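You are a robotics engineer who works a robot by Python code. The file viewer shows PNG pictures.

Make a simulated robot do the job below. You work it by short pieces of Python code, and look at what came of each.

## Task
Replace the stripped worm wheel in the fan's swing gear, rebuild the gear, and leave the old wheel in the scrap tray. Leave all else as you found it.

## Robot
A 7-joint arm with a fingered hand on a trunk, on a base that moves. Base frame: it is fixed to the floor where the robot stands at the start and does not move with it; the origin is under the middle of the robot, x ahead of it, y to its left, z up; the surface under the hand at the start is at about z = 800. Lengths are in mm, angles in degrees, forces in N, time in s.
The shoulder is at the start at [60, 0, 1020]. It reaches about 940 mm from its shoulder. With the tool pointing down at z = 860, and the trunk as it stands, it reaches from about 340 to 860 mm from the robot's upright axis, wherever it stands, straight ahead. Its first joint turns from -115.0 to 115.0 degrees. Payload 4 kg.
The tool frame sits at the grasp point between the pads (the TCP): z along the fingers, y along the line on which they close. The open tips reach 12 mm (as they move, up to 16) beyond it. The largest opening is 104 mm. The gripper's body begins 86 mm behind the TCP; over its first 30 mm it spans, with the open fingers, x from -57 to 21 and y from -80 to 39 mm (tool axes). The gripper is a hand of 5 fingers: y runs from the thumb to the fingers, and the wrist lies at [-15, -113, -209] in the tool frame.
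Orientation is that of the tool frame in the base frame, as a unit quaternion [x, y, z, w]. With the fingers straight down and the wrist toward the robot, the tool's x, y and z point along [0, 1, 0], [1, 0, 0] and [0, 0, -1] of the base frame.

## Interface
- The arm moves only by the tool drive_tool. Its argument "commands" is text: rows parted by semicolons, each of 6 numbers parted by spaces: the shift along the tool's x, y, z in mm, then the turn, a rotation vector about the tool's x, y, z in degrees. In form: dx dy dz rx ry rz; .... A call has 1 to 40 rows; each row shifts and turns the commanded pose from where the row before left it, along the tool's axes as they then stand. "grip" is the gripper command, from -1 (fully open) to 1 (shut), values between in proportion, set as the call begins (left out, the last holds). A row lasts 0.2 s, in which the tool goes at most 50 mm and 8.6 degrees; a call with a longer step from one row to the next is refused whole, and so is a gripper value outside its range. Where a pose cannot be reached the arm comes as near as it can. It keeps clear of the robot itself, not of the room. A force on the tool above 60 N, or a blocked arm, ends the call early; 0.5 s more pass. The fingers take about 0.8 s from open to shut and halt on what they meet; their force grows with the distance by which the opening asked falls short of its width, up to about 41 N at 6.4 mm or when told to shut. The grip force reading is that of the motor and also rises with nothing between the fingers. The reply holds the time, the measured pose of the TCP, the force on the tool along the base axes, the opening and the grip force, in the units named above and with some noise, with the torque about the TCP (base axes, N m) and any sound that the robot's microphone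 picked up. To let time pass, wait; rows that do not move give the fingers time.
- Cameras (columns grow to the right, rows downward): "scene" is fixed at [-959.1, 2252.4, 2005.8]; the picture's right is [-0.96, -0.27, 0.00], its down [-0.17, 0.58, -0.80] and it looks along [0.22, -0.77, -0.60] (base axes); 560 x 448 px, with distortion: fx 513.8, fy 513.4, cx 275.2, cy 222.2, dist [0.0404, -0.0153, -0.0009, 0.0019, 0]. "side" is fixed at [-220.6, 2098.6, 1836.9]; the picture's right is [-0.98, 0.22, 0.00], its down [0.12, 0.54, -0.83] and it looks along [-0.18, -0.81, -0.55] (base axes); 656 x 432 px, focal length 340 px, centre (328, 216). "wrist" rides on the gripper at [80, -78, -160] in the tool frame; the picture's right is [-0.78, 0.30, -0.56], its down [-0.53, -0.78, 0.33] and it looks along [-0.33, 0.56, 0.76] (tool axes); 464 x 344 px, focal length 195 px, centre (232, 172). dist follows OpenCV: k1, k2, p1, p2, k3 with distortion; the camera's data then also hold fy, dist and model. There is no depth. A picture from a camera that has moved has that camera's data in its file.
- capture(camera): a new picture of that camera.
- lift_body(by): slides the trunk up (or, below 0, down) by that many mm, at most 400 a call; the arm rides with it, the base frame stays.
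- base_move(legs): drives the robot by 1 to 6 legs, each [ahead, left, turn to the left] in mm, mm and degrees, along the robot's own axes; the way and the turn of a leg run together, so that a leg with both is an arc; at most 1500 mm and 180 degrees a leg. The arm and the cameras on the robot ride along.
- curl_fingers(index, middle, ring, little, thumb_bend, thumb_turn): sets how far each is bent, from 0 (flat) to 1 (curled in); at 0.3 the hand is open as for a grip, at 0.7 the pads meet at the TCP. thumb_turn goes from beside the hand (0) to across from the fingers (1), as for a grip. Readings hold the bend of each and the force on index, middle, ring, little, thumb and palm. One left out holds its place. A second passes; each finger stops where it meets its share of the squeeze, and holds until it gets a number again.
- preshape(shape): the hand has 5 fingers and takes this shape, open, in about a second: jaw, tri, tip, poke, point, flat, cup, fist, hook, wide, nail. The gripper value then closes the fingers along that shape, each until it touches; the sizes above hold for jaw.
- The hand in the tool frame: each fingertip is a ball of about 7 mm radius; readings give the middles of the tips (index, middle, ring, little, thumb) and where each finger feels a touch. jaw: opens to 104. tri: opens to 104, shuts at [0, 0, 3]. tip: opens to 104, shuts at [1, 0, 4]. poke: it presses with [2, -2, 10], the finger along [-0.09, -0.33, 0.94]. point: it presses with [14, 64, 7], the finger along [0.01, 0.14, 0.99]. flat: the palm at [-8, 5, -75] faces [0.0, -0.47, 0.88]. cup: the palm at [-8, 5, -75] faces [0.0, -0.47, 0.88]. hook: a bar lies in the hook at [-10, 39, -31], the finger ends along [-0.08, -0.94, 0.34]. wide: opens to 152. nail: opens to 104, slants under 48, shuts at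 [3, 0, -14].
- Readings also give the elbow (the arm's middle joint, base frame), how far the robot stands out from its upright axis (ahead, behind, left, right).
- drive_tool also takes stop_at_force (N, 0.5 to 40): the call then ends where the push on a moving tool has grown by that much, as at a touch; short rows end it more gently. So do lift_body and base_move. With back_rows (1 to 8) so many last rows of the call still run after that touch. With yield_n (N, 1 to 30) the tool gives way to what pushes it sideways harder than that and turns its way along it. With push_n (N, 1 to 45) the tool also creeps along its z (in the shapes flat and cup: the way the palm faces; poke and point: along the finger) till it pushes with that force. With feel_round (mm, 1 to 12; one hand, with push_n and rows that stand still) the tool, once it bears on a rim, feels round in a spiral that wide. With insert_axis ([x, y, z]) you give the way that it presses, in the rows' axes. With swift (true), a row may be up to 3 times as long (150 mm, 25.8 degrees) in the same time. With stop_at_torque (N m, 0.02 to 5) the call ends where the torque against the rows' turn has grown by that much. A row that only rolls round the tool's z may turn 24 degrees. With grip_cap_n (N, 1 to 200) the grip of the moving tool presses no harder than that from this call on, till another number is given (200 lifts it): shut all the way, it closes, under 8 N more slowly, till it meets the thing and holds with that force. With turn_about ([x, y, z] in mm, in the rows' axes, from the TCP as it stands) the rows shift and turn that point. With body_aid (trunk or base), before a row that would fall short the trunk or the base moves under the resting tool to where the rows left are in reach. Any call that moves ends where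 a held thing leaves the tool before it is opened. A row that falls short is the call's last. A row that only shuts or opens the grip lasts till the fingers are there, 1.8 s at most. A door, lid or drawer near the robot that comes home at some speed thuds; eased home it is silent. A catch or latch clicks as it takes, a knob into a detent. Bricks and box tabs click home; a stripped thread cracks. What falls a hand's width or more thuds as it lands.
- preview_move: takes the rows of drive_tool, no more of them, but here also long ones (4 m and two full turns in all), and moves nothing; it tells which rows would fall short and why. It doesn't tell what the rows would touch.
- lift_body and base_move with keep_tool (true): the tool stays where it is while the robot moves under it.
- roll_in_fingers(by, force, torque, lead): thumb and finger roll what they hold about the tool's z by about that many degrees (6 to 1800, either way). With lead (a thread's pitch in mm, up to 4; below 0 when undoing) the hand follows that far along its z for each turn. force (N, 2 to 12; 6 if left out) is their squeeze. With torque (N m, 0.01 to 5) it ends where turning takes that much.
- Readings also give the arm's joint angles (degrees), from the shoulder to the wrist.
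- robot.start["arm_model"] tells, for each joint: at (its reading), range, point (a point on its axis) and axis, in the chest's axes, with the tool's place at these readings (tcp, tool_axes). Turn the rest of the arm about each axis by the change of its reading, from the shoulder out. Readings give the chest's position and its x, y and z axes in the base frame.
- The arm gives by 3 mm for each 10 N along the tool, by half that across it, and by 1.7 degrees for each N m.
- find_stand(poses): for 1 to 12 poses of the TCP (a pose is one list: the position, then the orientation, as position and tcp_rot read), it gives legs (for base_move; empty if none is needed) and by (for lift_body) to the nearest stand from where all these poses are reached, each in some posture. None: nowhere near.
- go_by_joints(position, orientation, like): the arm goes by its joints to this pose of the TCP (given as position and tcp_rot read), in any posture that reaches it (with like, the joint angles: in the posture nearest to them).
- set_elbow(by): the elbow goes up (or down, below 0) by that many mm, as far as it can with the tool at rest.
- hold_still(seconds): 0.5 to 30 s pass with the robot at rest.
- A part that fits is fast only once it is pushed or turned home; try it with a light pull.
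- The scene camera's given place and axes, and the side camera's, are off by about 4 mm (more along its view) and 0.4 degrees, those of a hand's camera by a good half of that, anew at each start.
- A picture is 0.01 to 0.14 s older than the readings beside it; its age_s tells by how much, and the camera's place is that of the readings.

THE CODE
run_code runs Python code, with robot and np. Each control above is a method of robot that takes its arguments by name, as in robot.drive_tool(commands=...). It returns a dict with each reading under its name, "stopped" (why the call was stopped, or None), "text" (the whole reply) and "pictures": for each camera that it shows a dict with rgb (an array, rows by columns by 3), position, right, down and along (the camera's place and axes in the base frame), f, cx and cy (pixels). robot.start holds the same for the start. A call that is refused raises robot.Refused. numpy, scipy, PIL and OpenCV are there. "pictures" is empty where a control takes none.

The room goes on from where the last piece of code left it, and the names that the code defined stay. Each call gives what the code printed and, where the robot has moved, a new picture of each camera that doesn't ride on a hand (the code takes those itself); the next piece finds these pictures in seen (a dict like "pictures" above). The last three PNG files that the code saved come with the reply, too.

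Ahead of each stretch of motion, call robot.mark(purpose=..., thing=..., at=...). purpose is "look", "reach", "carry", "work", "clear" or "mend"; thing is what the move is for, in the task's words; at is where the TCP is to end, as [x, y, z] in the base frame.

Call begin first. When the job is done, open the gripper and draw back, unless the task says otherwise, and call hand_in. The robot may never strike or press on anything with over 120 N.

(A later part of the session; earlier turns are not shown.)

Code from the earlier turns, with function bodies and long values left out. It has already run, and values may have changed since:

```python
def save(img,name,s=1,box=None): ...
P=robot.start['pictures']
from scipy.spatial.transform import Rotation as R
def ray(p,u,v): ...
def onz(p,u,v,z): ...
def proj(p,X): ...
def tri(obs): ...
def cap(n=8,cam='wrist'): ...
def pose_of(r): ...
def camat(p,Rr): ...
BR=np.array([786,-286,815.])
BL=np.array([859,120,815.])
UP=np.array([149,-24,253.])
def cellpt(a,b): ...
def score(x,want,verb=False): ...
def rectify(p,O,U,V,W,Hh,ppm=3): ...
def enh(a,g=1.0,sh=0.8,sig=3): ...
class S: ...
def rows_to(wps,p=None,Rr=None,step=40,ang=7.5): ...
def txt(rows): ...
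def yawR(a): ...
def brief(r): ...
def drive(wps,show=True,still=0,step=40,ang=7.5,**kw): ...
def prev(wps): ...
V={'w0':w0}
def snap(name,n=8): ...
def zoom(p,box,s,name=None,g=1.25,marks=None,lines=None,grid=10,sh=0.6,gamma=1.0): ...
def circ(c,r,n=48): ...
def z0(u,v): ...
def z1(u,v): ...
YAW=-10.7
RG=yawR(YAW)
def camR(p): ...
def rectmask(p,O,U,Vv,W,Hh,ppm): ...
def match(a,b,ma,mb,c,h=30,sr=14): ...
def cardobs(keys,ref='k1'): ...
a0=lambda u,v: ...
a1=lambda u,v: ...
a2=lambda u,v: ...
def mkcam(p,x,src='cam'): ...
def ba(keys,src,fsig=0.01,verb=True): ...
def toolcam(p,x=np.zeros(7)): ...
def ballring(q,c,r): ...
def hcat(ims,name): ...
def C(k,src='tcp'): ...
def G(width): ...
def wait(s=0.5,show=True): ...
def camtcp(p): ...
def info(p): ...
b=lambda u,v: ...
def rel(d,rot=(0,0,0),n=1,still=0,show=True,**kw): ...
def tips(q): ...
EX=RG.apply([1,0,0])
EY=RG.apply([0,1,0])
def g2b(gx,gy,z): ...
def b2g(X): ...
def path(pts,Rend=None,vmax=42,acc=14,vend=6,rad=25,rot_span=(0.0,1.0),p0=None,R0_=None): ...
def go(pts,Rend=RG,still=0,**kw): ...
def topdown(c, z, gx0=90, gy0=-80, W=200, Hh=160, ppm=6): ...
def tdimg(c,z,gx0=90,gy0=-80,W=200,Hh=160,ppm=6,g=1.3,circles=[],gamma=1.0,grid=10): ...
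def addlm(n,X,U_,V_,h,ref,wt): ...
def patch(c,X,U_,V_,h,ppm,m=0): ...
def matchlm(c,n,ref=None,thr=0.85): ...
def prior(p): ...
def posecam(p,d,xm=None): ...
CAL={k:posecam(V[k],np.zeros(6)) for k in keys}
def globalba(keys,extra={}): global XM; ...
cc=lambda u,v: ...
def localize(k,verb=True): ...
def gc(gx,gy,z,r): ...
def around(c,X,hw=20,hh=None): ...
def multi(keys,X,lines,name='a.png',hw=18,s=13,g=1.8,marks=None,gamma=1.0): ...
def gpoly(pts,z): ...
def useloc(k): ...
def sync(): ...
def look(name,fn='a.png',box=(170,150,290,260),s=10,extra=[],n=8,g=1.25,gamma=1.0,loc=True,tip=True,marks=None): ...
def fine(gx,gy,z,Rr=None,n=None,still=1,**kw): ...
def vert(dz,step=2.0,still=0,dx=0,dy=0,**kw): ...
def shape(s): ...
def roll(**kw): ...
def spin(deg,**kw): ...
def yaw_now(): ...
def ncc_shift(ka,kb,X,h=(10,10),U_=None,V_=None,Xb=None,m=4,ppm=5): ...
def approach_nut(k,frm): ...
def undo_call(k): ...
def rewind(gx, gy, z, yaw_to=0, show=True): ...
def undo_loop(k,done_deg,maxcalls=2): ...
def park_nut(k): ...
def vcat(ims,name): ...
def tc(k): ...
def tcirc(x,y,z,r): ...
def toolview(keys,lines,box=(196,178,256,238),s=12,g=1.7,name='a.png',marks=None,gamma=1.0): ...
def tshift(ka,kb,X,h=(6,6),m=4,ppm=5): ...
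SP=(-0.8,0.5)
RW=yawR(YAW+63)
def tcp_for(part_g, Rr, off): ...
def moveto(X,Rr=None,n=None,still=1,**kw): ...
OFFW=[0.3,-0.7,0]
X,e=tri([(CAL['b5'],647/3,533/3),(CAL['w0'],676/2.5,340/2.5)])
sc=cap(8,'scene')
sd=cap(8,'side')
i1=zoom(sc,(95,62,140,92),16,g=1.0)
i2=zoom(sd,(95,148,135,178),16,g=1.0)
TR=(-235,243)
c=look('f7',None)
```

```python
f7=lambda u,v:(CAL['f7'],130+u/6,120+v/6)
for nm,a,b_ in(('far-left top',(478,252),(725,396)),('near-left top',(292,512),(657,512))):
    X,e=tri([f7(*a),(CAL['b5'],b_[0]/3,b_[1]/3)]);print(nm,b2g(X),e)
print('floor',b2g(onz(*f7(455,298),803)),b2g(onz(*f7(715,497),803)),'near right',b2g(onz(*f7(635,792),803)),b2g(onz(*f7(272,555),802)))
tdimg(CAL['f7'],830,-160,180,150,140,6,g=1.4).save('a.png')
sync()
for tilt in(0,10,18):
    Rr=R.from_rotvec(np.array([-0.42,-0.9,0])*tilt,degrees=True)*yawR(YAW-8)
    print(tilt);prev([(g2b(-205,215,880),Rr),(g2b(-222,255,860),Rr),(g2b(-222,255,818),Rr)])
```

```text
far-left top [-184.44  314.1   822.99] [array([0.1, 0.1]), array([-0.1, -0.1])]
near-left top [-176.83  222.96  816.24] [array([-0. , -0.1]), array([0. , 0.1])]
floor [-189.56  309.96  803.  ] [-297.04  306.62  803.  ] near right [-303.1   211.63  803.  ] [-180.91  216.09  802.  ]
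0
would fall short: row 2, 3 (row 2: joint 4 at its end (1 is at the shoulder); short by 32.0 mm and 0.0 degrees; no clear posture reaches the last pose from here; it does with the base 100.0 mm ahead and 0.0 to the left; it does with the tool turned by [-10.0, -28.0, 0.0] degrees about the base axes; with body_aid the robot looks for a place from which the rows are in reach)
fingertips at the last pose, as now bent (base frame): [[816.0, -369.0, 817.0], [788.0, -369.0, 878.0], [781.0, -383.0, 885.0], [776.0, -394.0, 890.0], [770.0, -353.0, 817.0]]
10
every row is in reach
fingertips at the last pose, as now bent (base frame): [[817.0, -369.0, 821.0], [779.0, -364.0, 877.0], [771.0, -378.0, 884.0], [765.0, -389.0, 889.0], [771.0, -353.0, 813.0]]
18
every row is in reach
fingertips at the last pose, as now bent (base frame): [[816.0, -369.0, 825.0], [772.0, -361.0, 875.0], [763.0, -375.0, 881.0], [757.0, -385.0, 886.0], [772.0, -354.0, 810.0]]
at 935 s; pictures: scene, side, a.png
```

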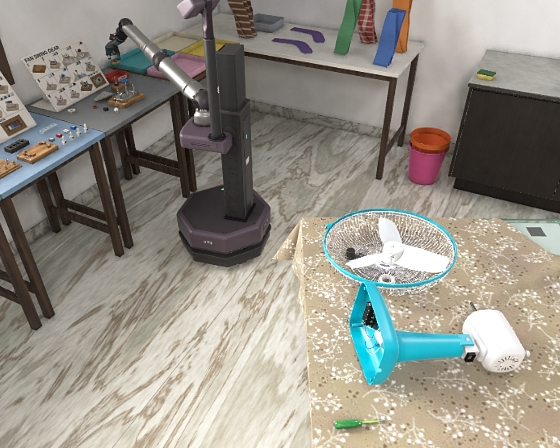

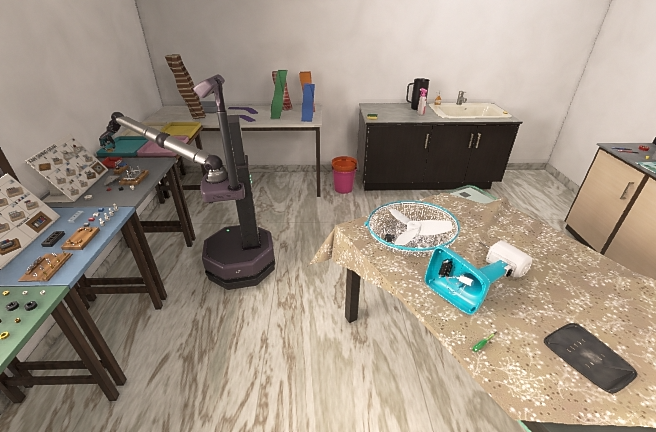

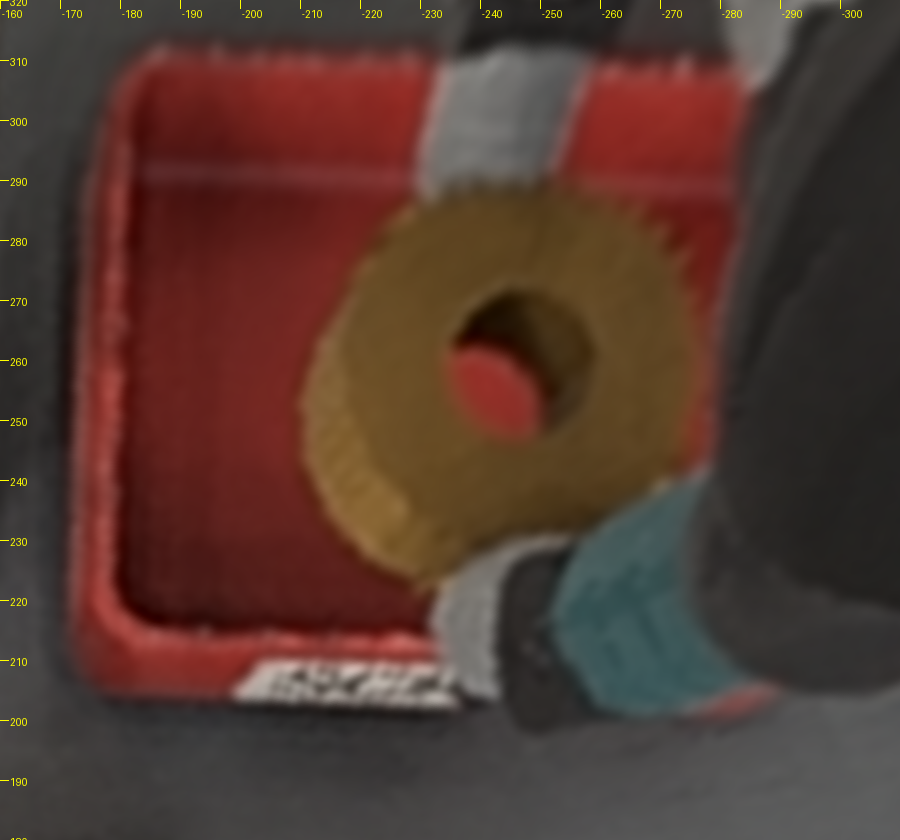

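```python
import time
sync()
print(S.p,b2g(S.p),yaw_now())
Rr=R.from_rotvec(np.array([-0.42,-0.9,0])*10,degrees=True)*yawR(YAW-8)
print('tool z in base',Rr.apply([0,0,1]), 'gear', Rr.apply([0,0,1])@EX, Rr.apply([0,0,1])@EY)
prev([(g2b(-205,215,880),Rr),(g2b(-222,260,860),Rr),(g2b(-222,260,816),Rr)])
prev([(g2b(-100,200,920),RG),(g2b(229,166,900),RG),(g2b(229,166,812),RG)])
c=look('g1','a.png',box=(0,0,464,344),s=2.5,loc=False,extra=[np.array([g2b(x,y,827) for x,y in [(-182,216),(-300,216),(-300,310),(-182,310),(-182,216)]]),gc(-222,260,803,19)])
```

```text
[ 750.51 -328.28  933.31] [-197.16  204.37  933.31] -3.2442136950747456
tool z in base [ 0.16 -0.07 -0.99] gear -0.042650495271632234 0.16711867239899678
every row is in reach
fingertips at the last pose, as now bent (base frame): [[821.0, -370.0, 819.0], [784.0, -365.0, 875.0], [776.0, -379.0, 882.0], [770.0, -390.0, 887.0], [776.0, -354.0, 811.0]]
would fall short: row 4, 5 (row 4: joint 7 at its end (1 is at the shoulder); short by 44.0 mm and 0.0 degrees; another posture of the arm reaches the last pose; with body_aid the robot looks for a place from which the rows are in reach)
fingertips at the last pose, as now bent (base frame): [[814.0, 94.0, 812.0], [786.0, 91.0, 873.0], [781.0, 75.0, 880.0], [778.0, 64.0, 885.0], [766.0, 104.0, 812.0]]
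at 935 s; pictures: scene, side, a.png
```

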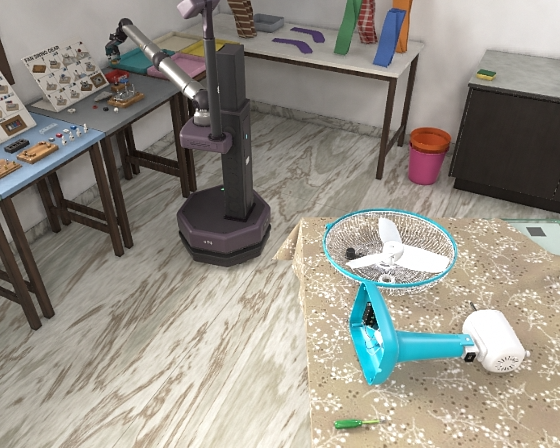

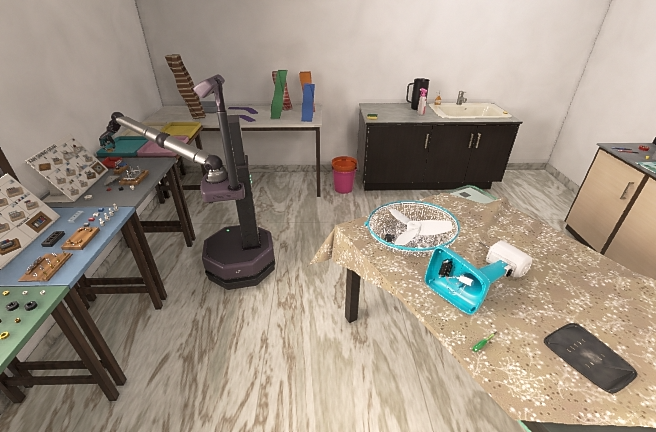

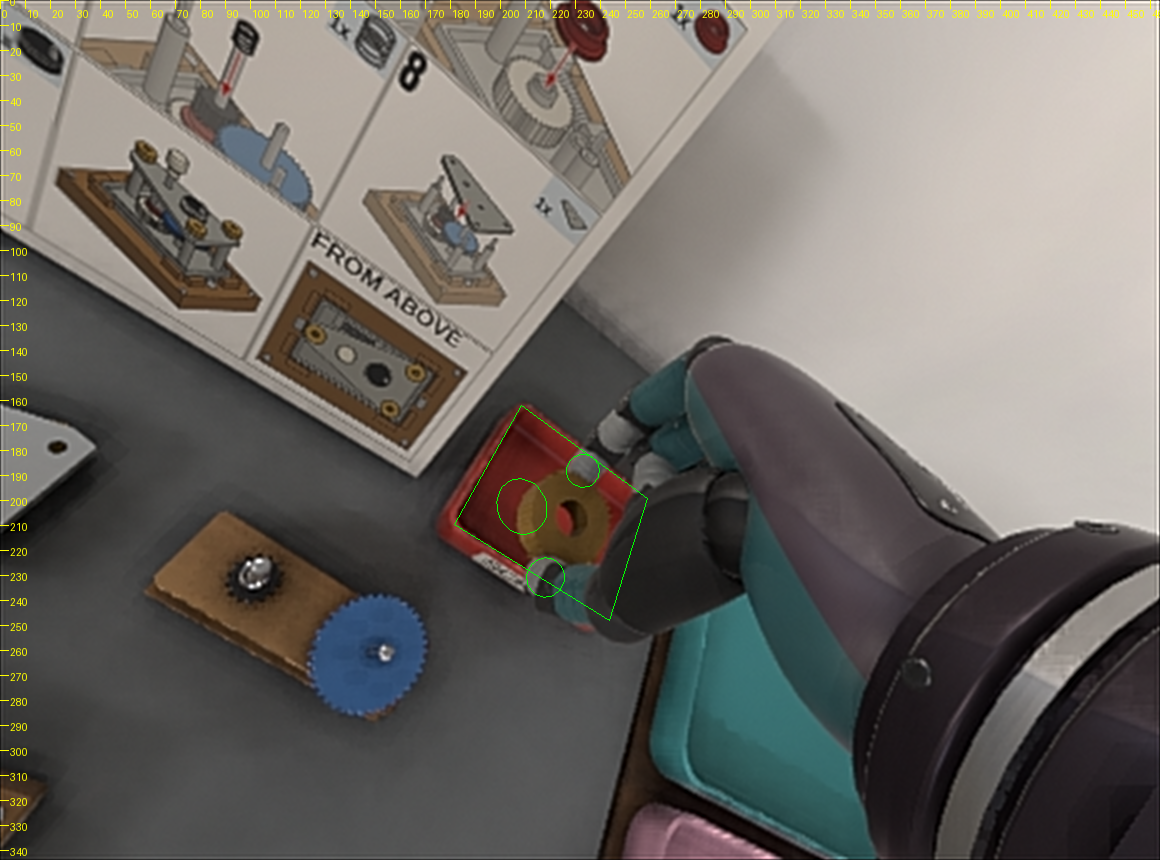

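```python
robot.mark(purpose='carry',thing='stripped worm wheel',at=g2b(-222,262,818).round(1).tolist())
prev([(g2b(-205,222,890),Rr),(g2b(-222,262,858),Rr),(g2b(-222,262,816),Rr)])
r=go([g2b(-207,226,888),g2b(-222,262,856),g2b(-222,262,829)],Rr,rad=25,rot_span=(0,0.45),vend=4,still=1)
c=look('g2','a.png',box=(120,100,340,300),s=5,loc=False,extra=[np.array([g2b(x,y,827) for x,y in [(-182,216),(-300,216),(-300,310),(-182,310),(-182,216)]])])
print(b2g(c['tcp'][0]))
```

```text
every row is in reach
fingertips at the last pose, as now bent (base frame): [[823.0, -370.0, 819.0], [786.0, -366.0, 875.0], [778.0, -380.0, 882.0], [772.0, -390.0, 887.0], [778.0, -355.0, 811.0]]
t 938.2 p [ 800.6 -362.8  832.8] rot [ -2.85  -9.53 -18.49] F [0.6, 0.4, 0.8] T [0.03, 0.01, -0.01] w 31.9 gf 5.1 ff [4.8, 0.0, 0.1, 0.1, 4.9, 0.1] stop: None
    ['touch: [[-1.5, 19.7, 4.8], -, -, -, [0.0, -18.5, 3.2]]', "joints allow a turn about the tool's z of: [10.0, -10.0]"]
[-220.42  259.55  831.91]
at 938 s; pictures: scene, side, a.png
```

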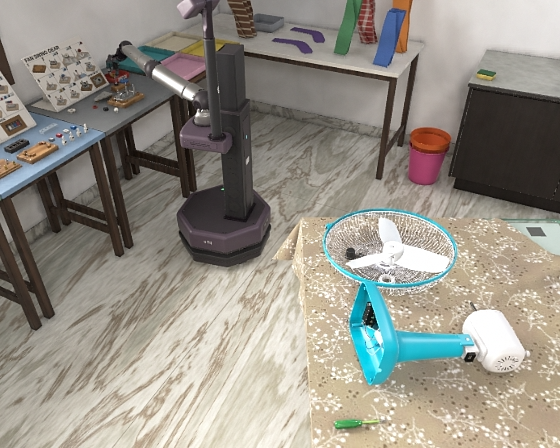

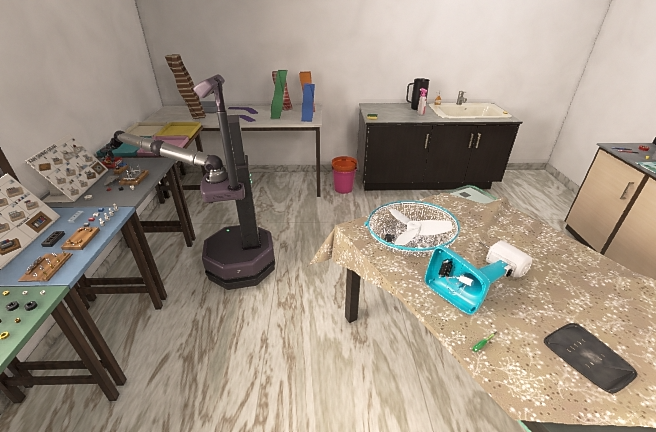

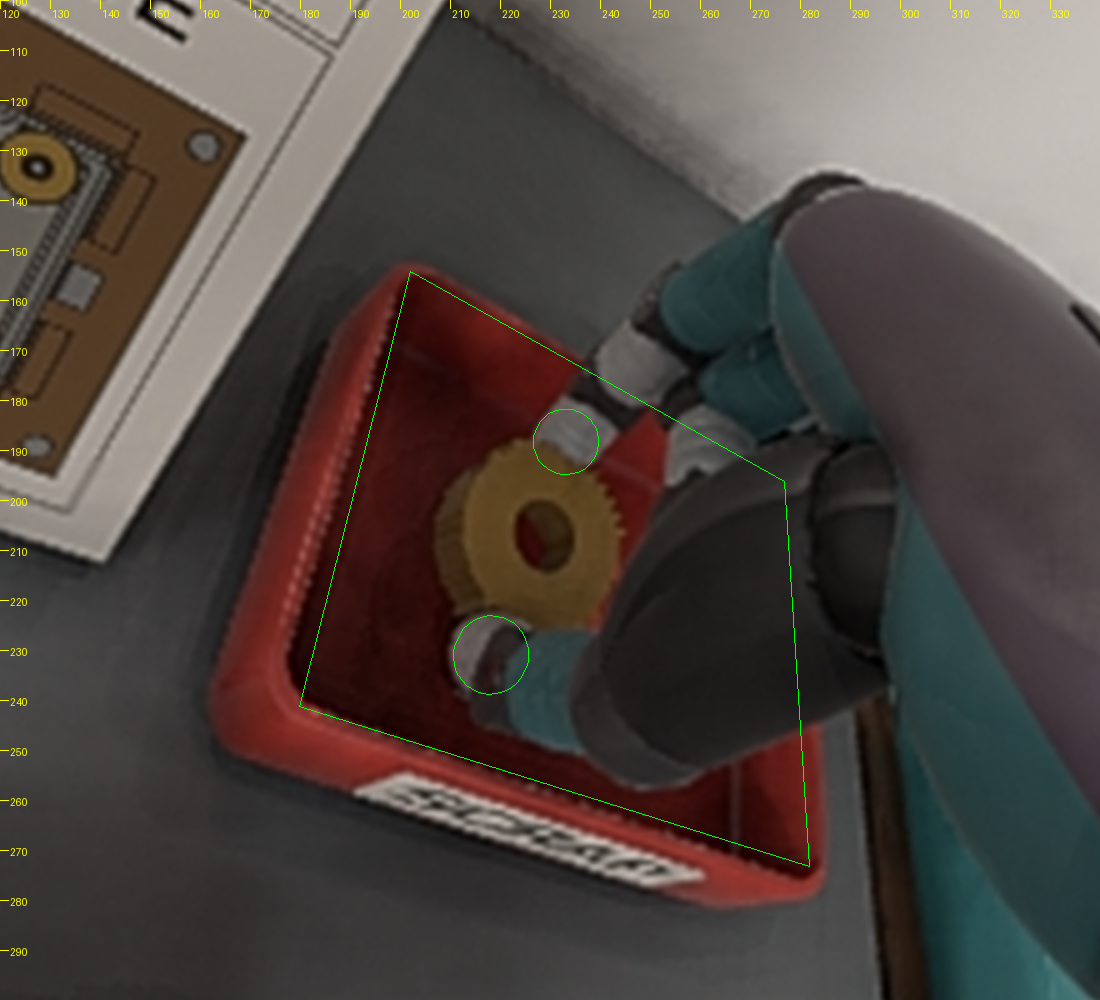

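```python
r=vert(-16,1.5,stop_at_force=2)
print(b2g(pose_of(r)[0]))
c=look('g3','a.png',box=(150,130,310,290),s=6,loc=False)
```

```text
t 940.9 p [ 798.8 -362.4  822.1] rot [ -2.77  -9.46 -18.58] F [0.6, -0.1, 1.5] T [0.05, 0.03, -0.03] w 32.4 gf 5.0 ff [5.5, 0.0, 0.0, 0.1, 6.4, 0.0] stop: stopped in row 11: the force on the tool changed by as much as was asked; the commanded pose now lies on the row's line, as far along as the tool got
    ['touch: [[-1.0, 20.1, 4.2], -, -, -, [0.7, -19.7, 3.9]]', "joints allow a turn about the tool's z of: [10.0, -10.0]", "stopped in row 11: the force on the tool changed by as much as was asked; the commanded pose now lies on the row's line, as far along as the tool got"]
[-221.72  258.16  822.1 ]
at 941 s; pictures: scene, side, a.png
```

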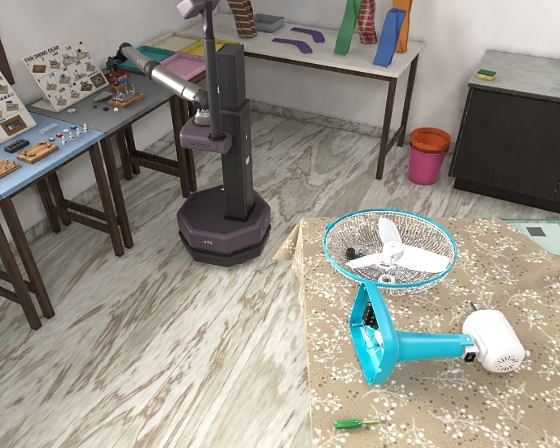

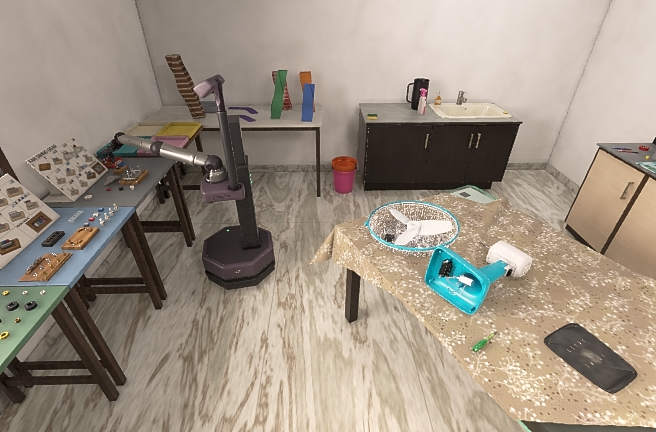

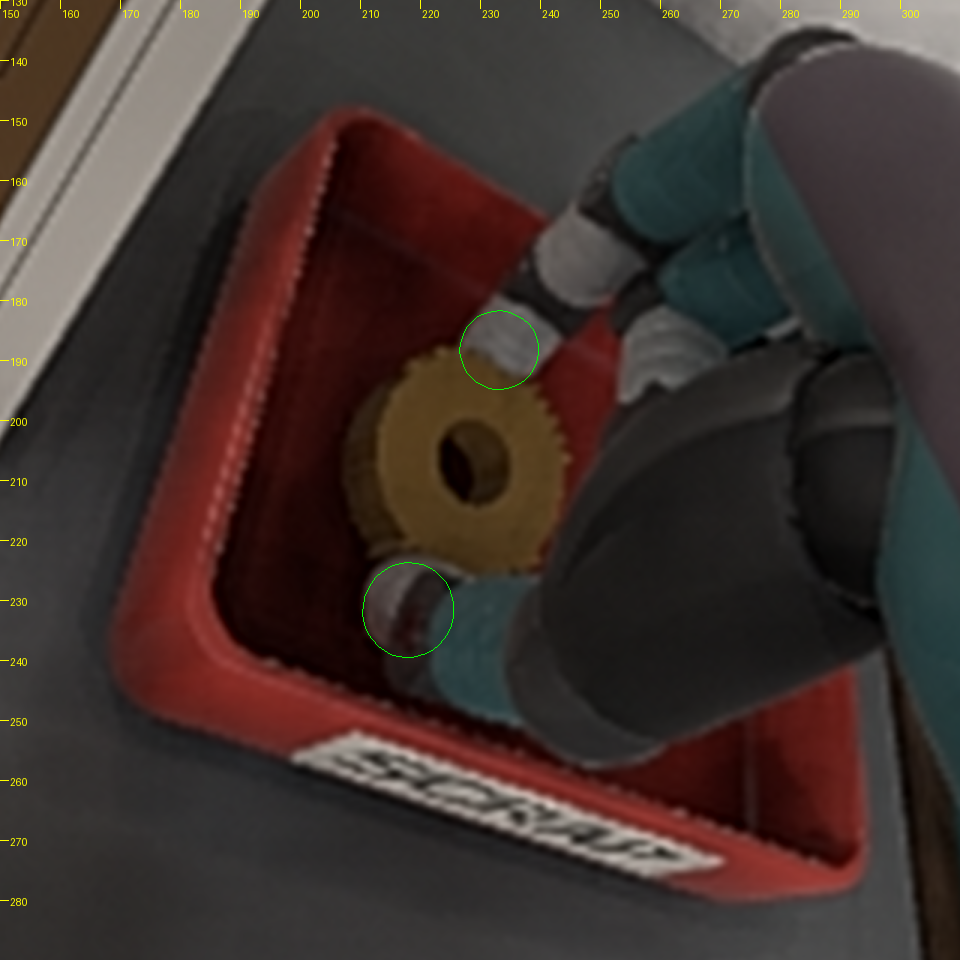

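```python
sync()
print({k:v for k,v in S.r.items() if k in('joints','joint angles','elbow','chest')})
print([k for k in S.r.keys()])
for j in robot.start['arm_model']['joints'] if isinstance(robot.start['arm_model'],dict) and 'joints' in robot.start['arm_model'] else [robot.start['arm_model']]: print(j)
up=(g2b(-210,235,880),Rr)
for nm,w_ in [('RG',[up,(g2b(-60,170,930),RG),(g2b(229,166,900),RG),(g2b(229,166,812),RG)]),
              ('+15',[up,(g2b(-60,170,930),RG),(g2b(229,166,900),yawR(YAW+15)),(g2b(229,166,812),yawR(YAW+15))]),
              ('+30',[up,(g2b(-60,170,930),RG),(g2b(229,166,900),yawR(YAW+30)),(g2b(229,166,812),yawR(YAW+30))]),
              ('+63',[up,(g2b(-60,170,930),RG),(g2b(229,166,900),RW),(g2b(229,166,812),RW)]),
              ]:
    print('--',nm); prev(w_)
```

```text
{'joint angles': [18.6, 75.2, -58.5, 23.4, -106.2, -48.1, 153.1], 'elbow': [375.5, -108.7, 997.8]}
['stopped', 'text', 't', 'position', 'tcp_rot', 'contact_force', 'wrist_torque', 'width', 'gripper_force', 'shape', 'bend', 'finger forces', 'fingertips', 'touch', 'joint angles', 'elbow', "joints allow a turn about the tool's z of", 'trunk travel left (down, up)', 'robot x, y, heading', 'stands out', 'chest position', 'chest axes', 'stopped in row 11', 'pictures']
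{'at': [24.43, 6.91, -12.08, 116.71, -136.06, -32.93, 111.33], 'range': [[-112.0, 112.0], [-18.0, 155.0], [-147.0, 147.0], [2.0, 152.0], [-164.0, 164.0], [-115.0, 115.0], [-172.0, 172.0]], 'point': [[59.3, -0.1, -99.8], [59.2, -0.2, 0.2], [70.6, -5.4, 104.4], [97.3, -17.6, 347.6], [171.6, -74.3, 286.0], [329.5, -194.8, 154.9], [371.7, -194.8, 99.0]], 'axis': [[0.0008, 0.0001, -1.0], [0.4135, 0.9105, 0.0005], [0.1087, -0.0499, 0.9928], [0.5935, 0.8045, -0.0246], [0.6635, -0.5064, -0.5508], [-0.7435, -0.3638, -0.5612], [0.6024, 0.0001, -0.7982]], 'slides': [False, False, False, False, False, False, False], 'tcp': [443.1, -179.8, -54.3], 'tool_axes': [[0.0, 1.0, 0.0001], [1.0, 0.0, 0.0008], [0.0008, 0.0001, -1.0]]}
-- RG
would fall short: row 5, 6 (row 5: joint 7 at its end (1 is at the shoulder); short by 42.0 mm and 0.0 degrees; another posture of the arm reaches the last pose; with body_aid the robot looks for a place from which the rows are in reach)
fingertips at the last pose, as now bent (base frame): [[818.0, 92.0, 809.0], [790.0, 88.0, 870.0], [785.0, 72.0, 877.0], [781.0, 61.0, 882.0], [770.0, 101.0, 810.0]]
-- +15
every row is in reach
fingertips at the last pose, as now bent (base frame): [[818.0, 98.0, 809.0], [792.0, 87.0, 870.0], [791.0, 71.0, 877.0], [791.0, 58.0, 882.0], [769.0, 94.0, 810.0]]
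-- +30
every row is in reach
fingertips at the last pose, as now bent (base frame): [[817.0, 104.0, 809.0], [794.0, 86.0, 870.0], [798.0, 71.0, 877.0], [801.0, 59.0, 882.0], [771.0, 88.0, 810.0]]
-- +63
would fall short: row 7 (row 7: joint 4 at its end (1 is at the shoulder); short by 8.0 mm and 2.0 degrees; another posture of the arm reaches the last pose; with body_aid the robot looks for a place from which the rows are in reach)
fingertips at the last pose, as now bent (base frame): [[809.0, 115.0, 809.0], [799.0, 88.0, 870.0], [811.0, 77.0, 877.0], [820.0, 68.0, 882.0], [779.0, 76.0, 810.0]]
at 941 s; pictures: scene, side
```

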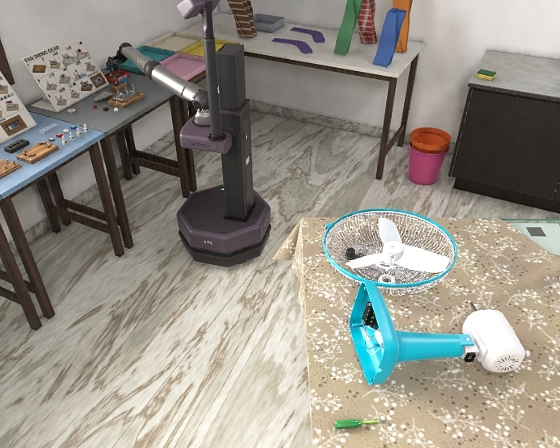

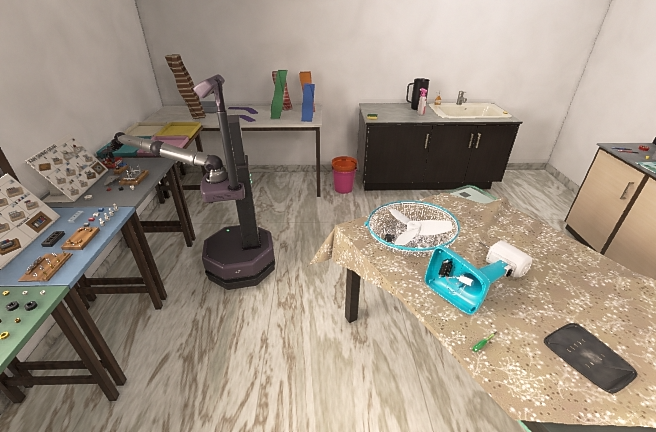

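```python
print(list(V.keys()))
print(b2g(CAL['n8']['tcp'][0]))
c=CAL['n8']
zoom(c,(0,0,464,344),2.5,'a.png',lines=[gc(229,166,812,19),gc(131,92,809,11)])
im=tdimg(c,812,gx0=300,gy0=60,W=220,Hh=200,ppm=5,circles=[(229,166,19)]);im.save('b.png')
print(BL,BR,UP,b2g(BL),b2g(BR))
```

```text
['w0', 'w1', 'w2', 'k0', 'k1', 'k2', 'k3', 'k4', 'k5', 'k6', 'k7', 'k8', 'k9', 'c0', 'c1', 'c2', 'c3', 'c4', 'c5', 'c6', 'c7', 'c8', 'c9', 'c10', 'c11', 'c12', 'c13', 'n0', 'n1', 'n2', 'n3', 'n4', 'n5', 'n6', 'n7', 'n8', 'nB0', 'nB1', 'nB2', 'nB_590', 'nB_1180', 'nB3', 'pB0', 'pB1', 'nC0', 'nC1', 'nC3', 'nC4', 'nC5', 'nC6', 'nC_760', 'nC_1210', 'nC7', 'nC8', 'nC9', 'pC0', 'pC1', 'v0', 'v1', 'v2', 'v3', 'v4', 'v5', 'v6', 'v7', 'v8', 's0', 'b0', 'b1', 'b2', 'b3', 'b4', 'b5', 'b6', 'b7', 'b8', 'b9', 'd0', 'd1', 'd2', 'd3', 'd4', 'd5', 'd6', 'd6b', 'd7', 'd8', 'e0', 'e1', 'e2', 'e3', 'e4', 'e5', 'e6', 'e7', 'e8', 'e9', 'e10', 'e11', 'f0', 'f1', 'f2', 'f3', 'f4', 'f5', 'f6', 'f7', 'g1', 'g2', 'g3']
[ 67.2  129.64 814.03]
[859. 120. 815.] [ 786. -286.  815.] [149. -24. 253.] [263.47 227.74 815.  ] [-149.03  231.39  815.  ]
at 941 s; pictures: a.png, b.png
```

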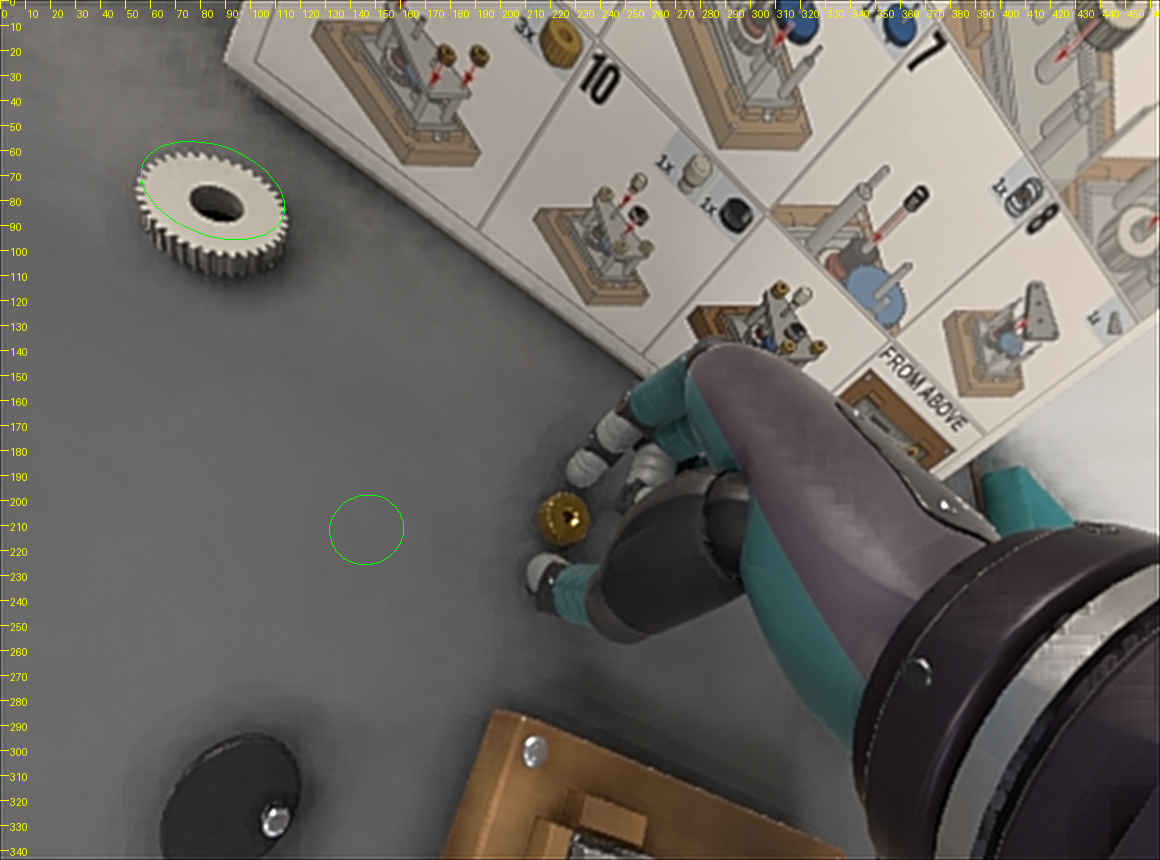

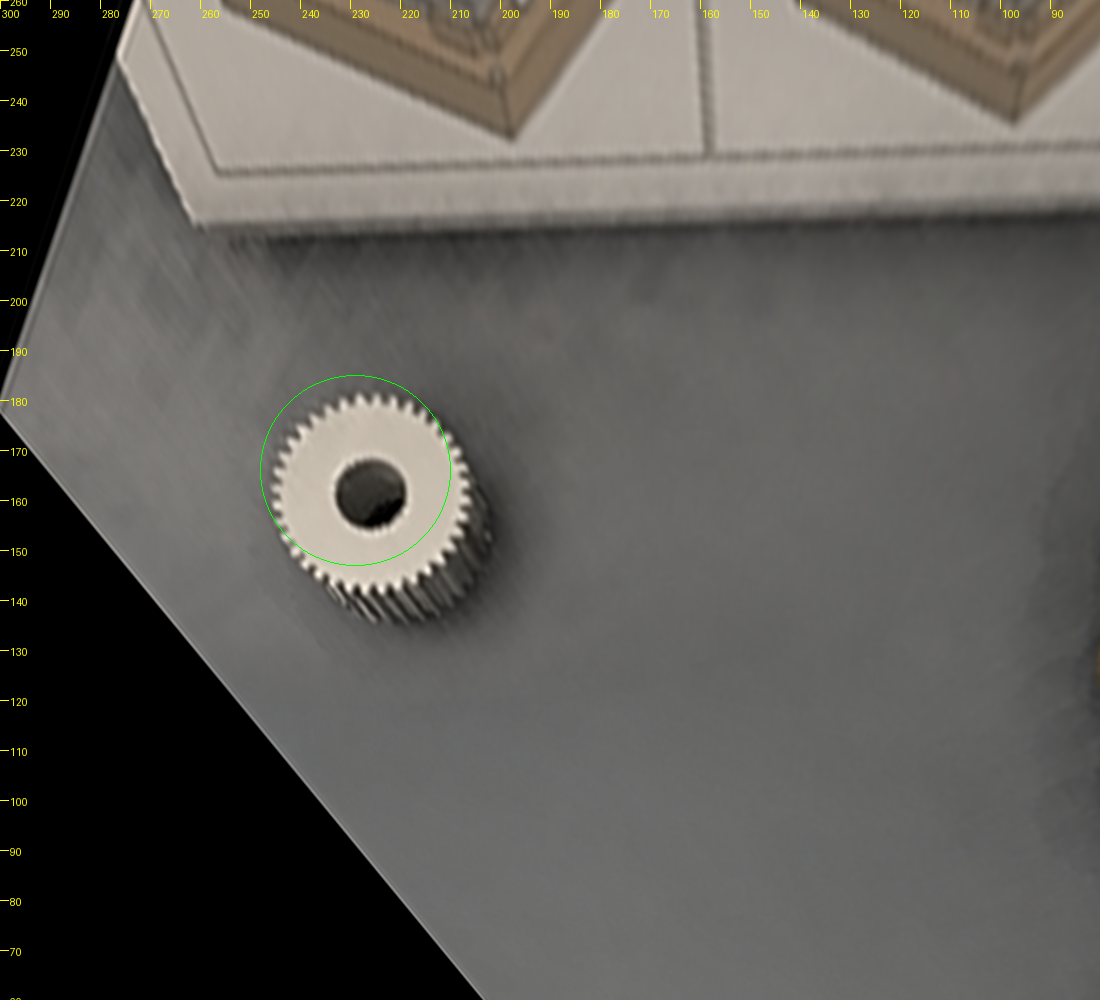

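```python
NW=(226,161.3)
RN=yawR(YAW+30)
robot.mark(purpose='clear',thing='stripped worm wheel',at=g2b(-217,250,865).round(1).tolist())
rel([0,0,-0.5],still=1,grip=G(46))
c=look('g4','b.png',box=(150,130,310,290),s=5,loc=False)
go([g2b(-218,250,865)],Rr,vend=14)
robot.mark(purpose='reach',thing='new worm wheel',at=g2b(*NW,813).round(1).tolist())
go([g2b(-205,190,915),g2b(-60,150,930),g2b(NW[0],NW[1],905),g2b(*NW,840)],RN,rad=60,vmax=48,rot_span=(0.05,0.8),vend=4,still=1,grip=G(48))
c=look('h0','a.png',box=(150,140,300,290),s=6,extra=[gc(*NW,812,19),gc(*NW,812,7.2)])
```

```text
t 942.5 p [ 800.4 -361.5  822.2] rot [ -2.69  -9.54 -18.58] F [0.1, -0.1, 0.6] T [0.01, 0.02, 0.02] w 46.8 gf 0.0 ff [0.0, 0.0, 0.1, 0.0, 0.4, 0.0] stop: None
    ['touch: [-, -, -, -, [-1.8, -49.4, -17.0]]', "joints allow a turn about the tool's z of: [10.0, -10.0]"]
   tips [-0.1, 30.1, 4.6] [-8.6, -3.9, -47.2] [-0.2, -31.3, 1.8]
t 943.6 p [ 791.2 -358.6  865.1] rot [ -2.69  -9.54 -18.58] F [0.3, -0.5, 0.0] T [-0.01, -0.02, 0.02] w 45.3 gf 0.1 ff [0.0, 0.0, 0.1, 0.0, 0.0, 0.0] stop: None
    ["joints allow a turn about the tool's z of: [10.0, -10.0]"]
t 947.9 p [788.9  91.7 842.8] rot [-0.08 -0.41 19.12] F [-0.2, -0.2, 0.1] T [0.02, 0.03, 0.01] w 46.8 gf 0.2 ff [0.0, 0.0, 0.0, 0.0, 0.0, 0.0] stop: None
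    ["joints allow a turn about the tool's z of: [20.0, -40.0]"]
   loc h0 n 0 near 0 d [0. 0. 0. 0. 0. 0.] rms None TCP(g) [222.64 164.12 842.8 ] tilt(g) [ -0.48   0.11 -29.84]
at 948 s; pictures: scene, side, b.png, a.png
```

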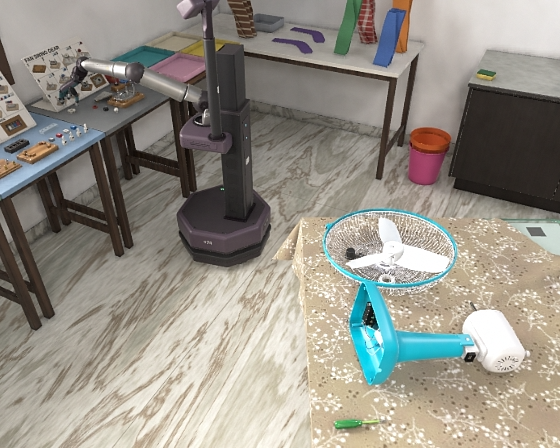

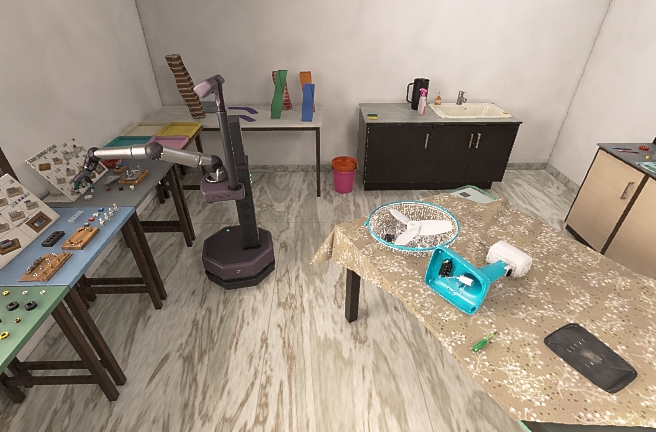

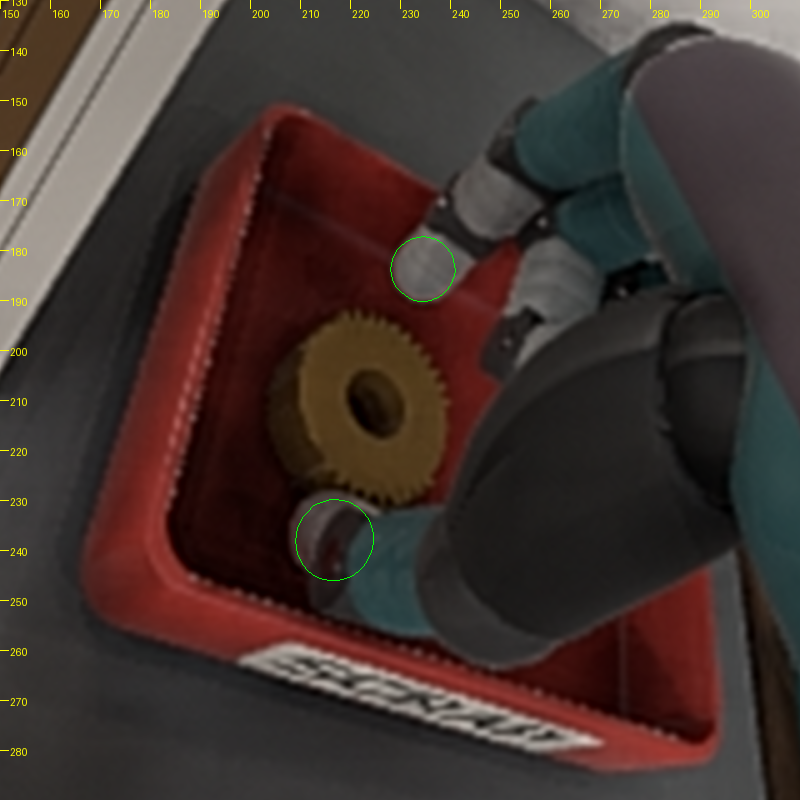

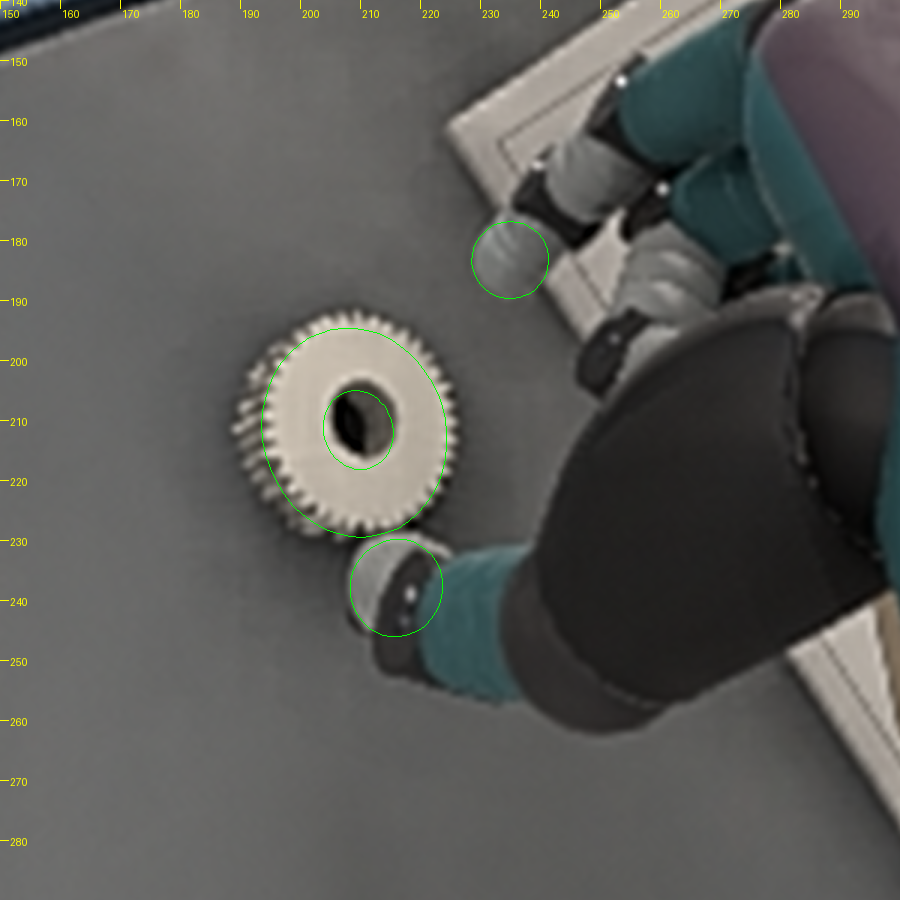

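```python
print(S.off)
c=CAL['h0']
ims=[tdimg(CAL[k],813,gx0=255,gy0=135,W=58,Hh=58,ppm=10,g=1.1,circles=[(225.5,162.6,19.3),(225.5,162.6,7.2)]) for k in('n8','h0')]
hcat(ims,'a.png')
```

```text
[0. 0. 0.]
at 948 s; pictures: a.png
```

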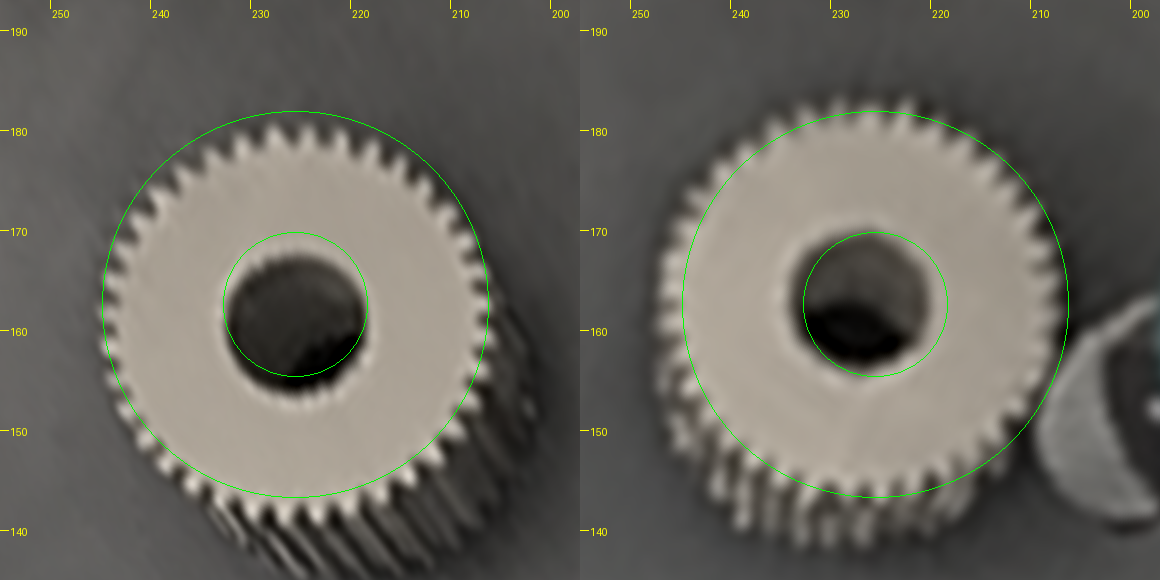

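```python
NW=(227.1,163.0)
moveto(tcp_for((*NW,824),RN,OFFW),RN,n=4)
c=look('h1',None,loc=False);print(b2g(c['tcp'][0]))
im=tdimg(c,813,gx0=262,gy0=128,W=70,Hh=70,ppm=10,g=1.1,circles=[(*NW,20),(*NW,7.2)])
im2=zoom(c,(185,165,265,245),9,g=1.2,lines=[gc(*NW,813,20)])
hcat([im,im2],'a.png')
```

```text
t 949.2 p [789.5  95.9 822.9] rot [-0.08  0.08 19.12] F [0.2, -0.1, -0.6] T [0.02, 0.0, -0.02] w 46.8 gf 0.1 ff [0.0, 0.0, 0.1, 0.0, 0.1, 0.0] stop: None
    ["joints allow a turn about the tool's z of: [20.0, -40.0]"]
[226.88 163.93 822.9 ]
at 949 s; pictures: scene, side, a.png
```

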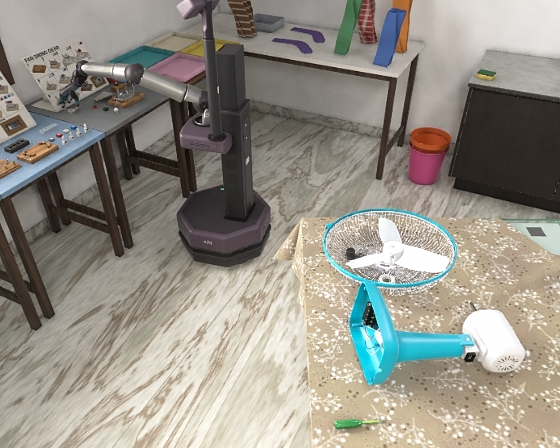

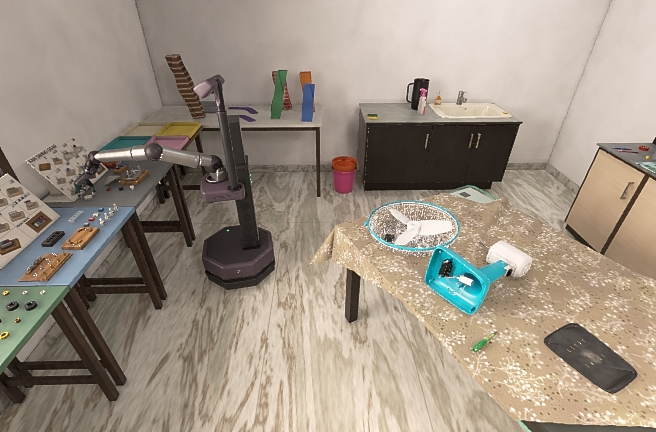

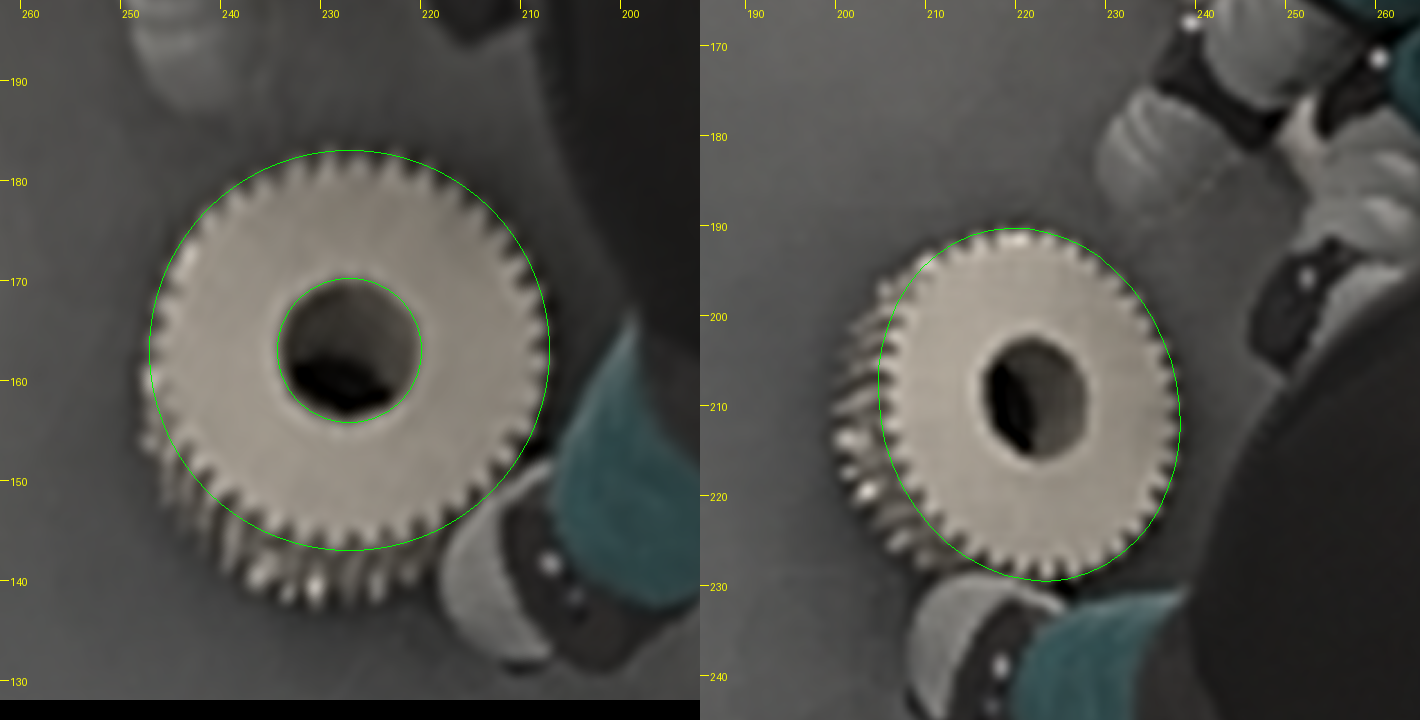

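```python
r=moveto(tcp_for((*NW,813.6),RN,OFFW),RN,n=5,still=1,stop_at_force=2)
c=look('h2',None,loc=False);print(b2g(c['tcp'][0]))
toolview(['f3','f6','h2'],[tcirc(0,-0.5,0,20),tcirc(0,-0.5,0,7.2)],box=(200,178,256,238),s=9,g=1.2)
```

```text
t 950.8 p [787.7  97.8 813.8] rot [-0.16  0.16 19.7 ] F [0.1, -0.2, 0.1] T [0.02, 0.0, 0.0] w 46.8 gf 0.1 ff [0.0, 0.0, 0.0, 0.1, 0.1, 0.0] stop: None
    ["joints allow a turn about the tool's z of: [20.0, -40.0]"]
[228.41 161.8  813.8 ]
at 951 s; pictures: scene, side, a.png
```

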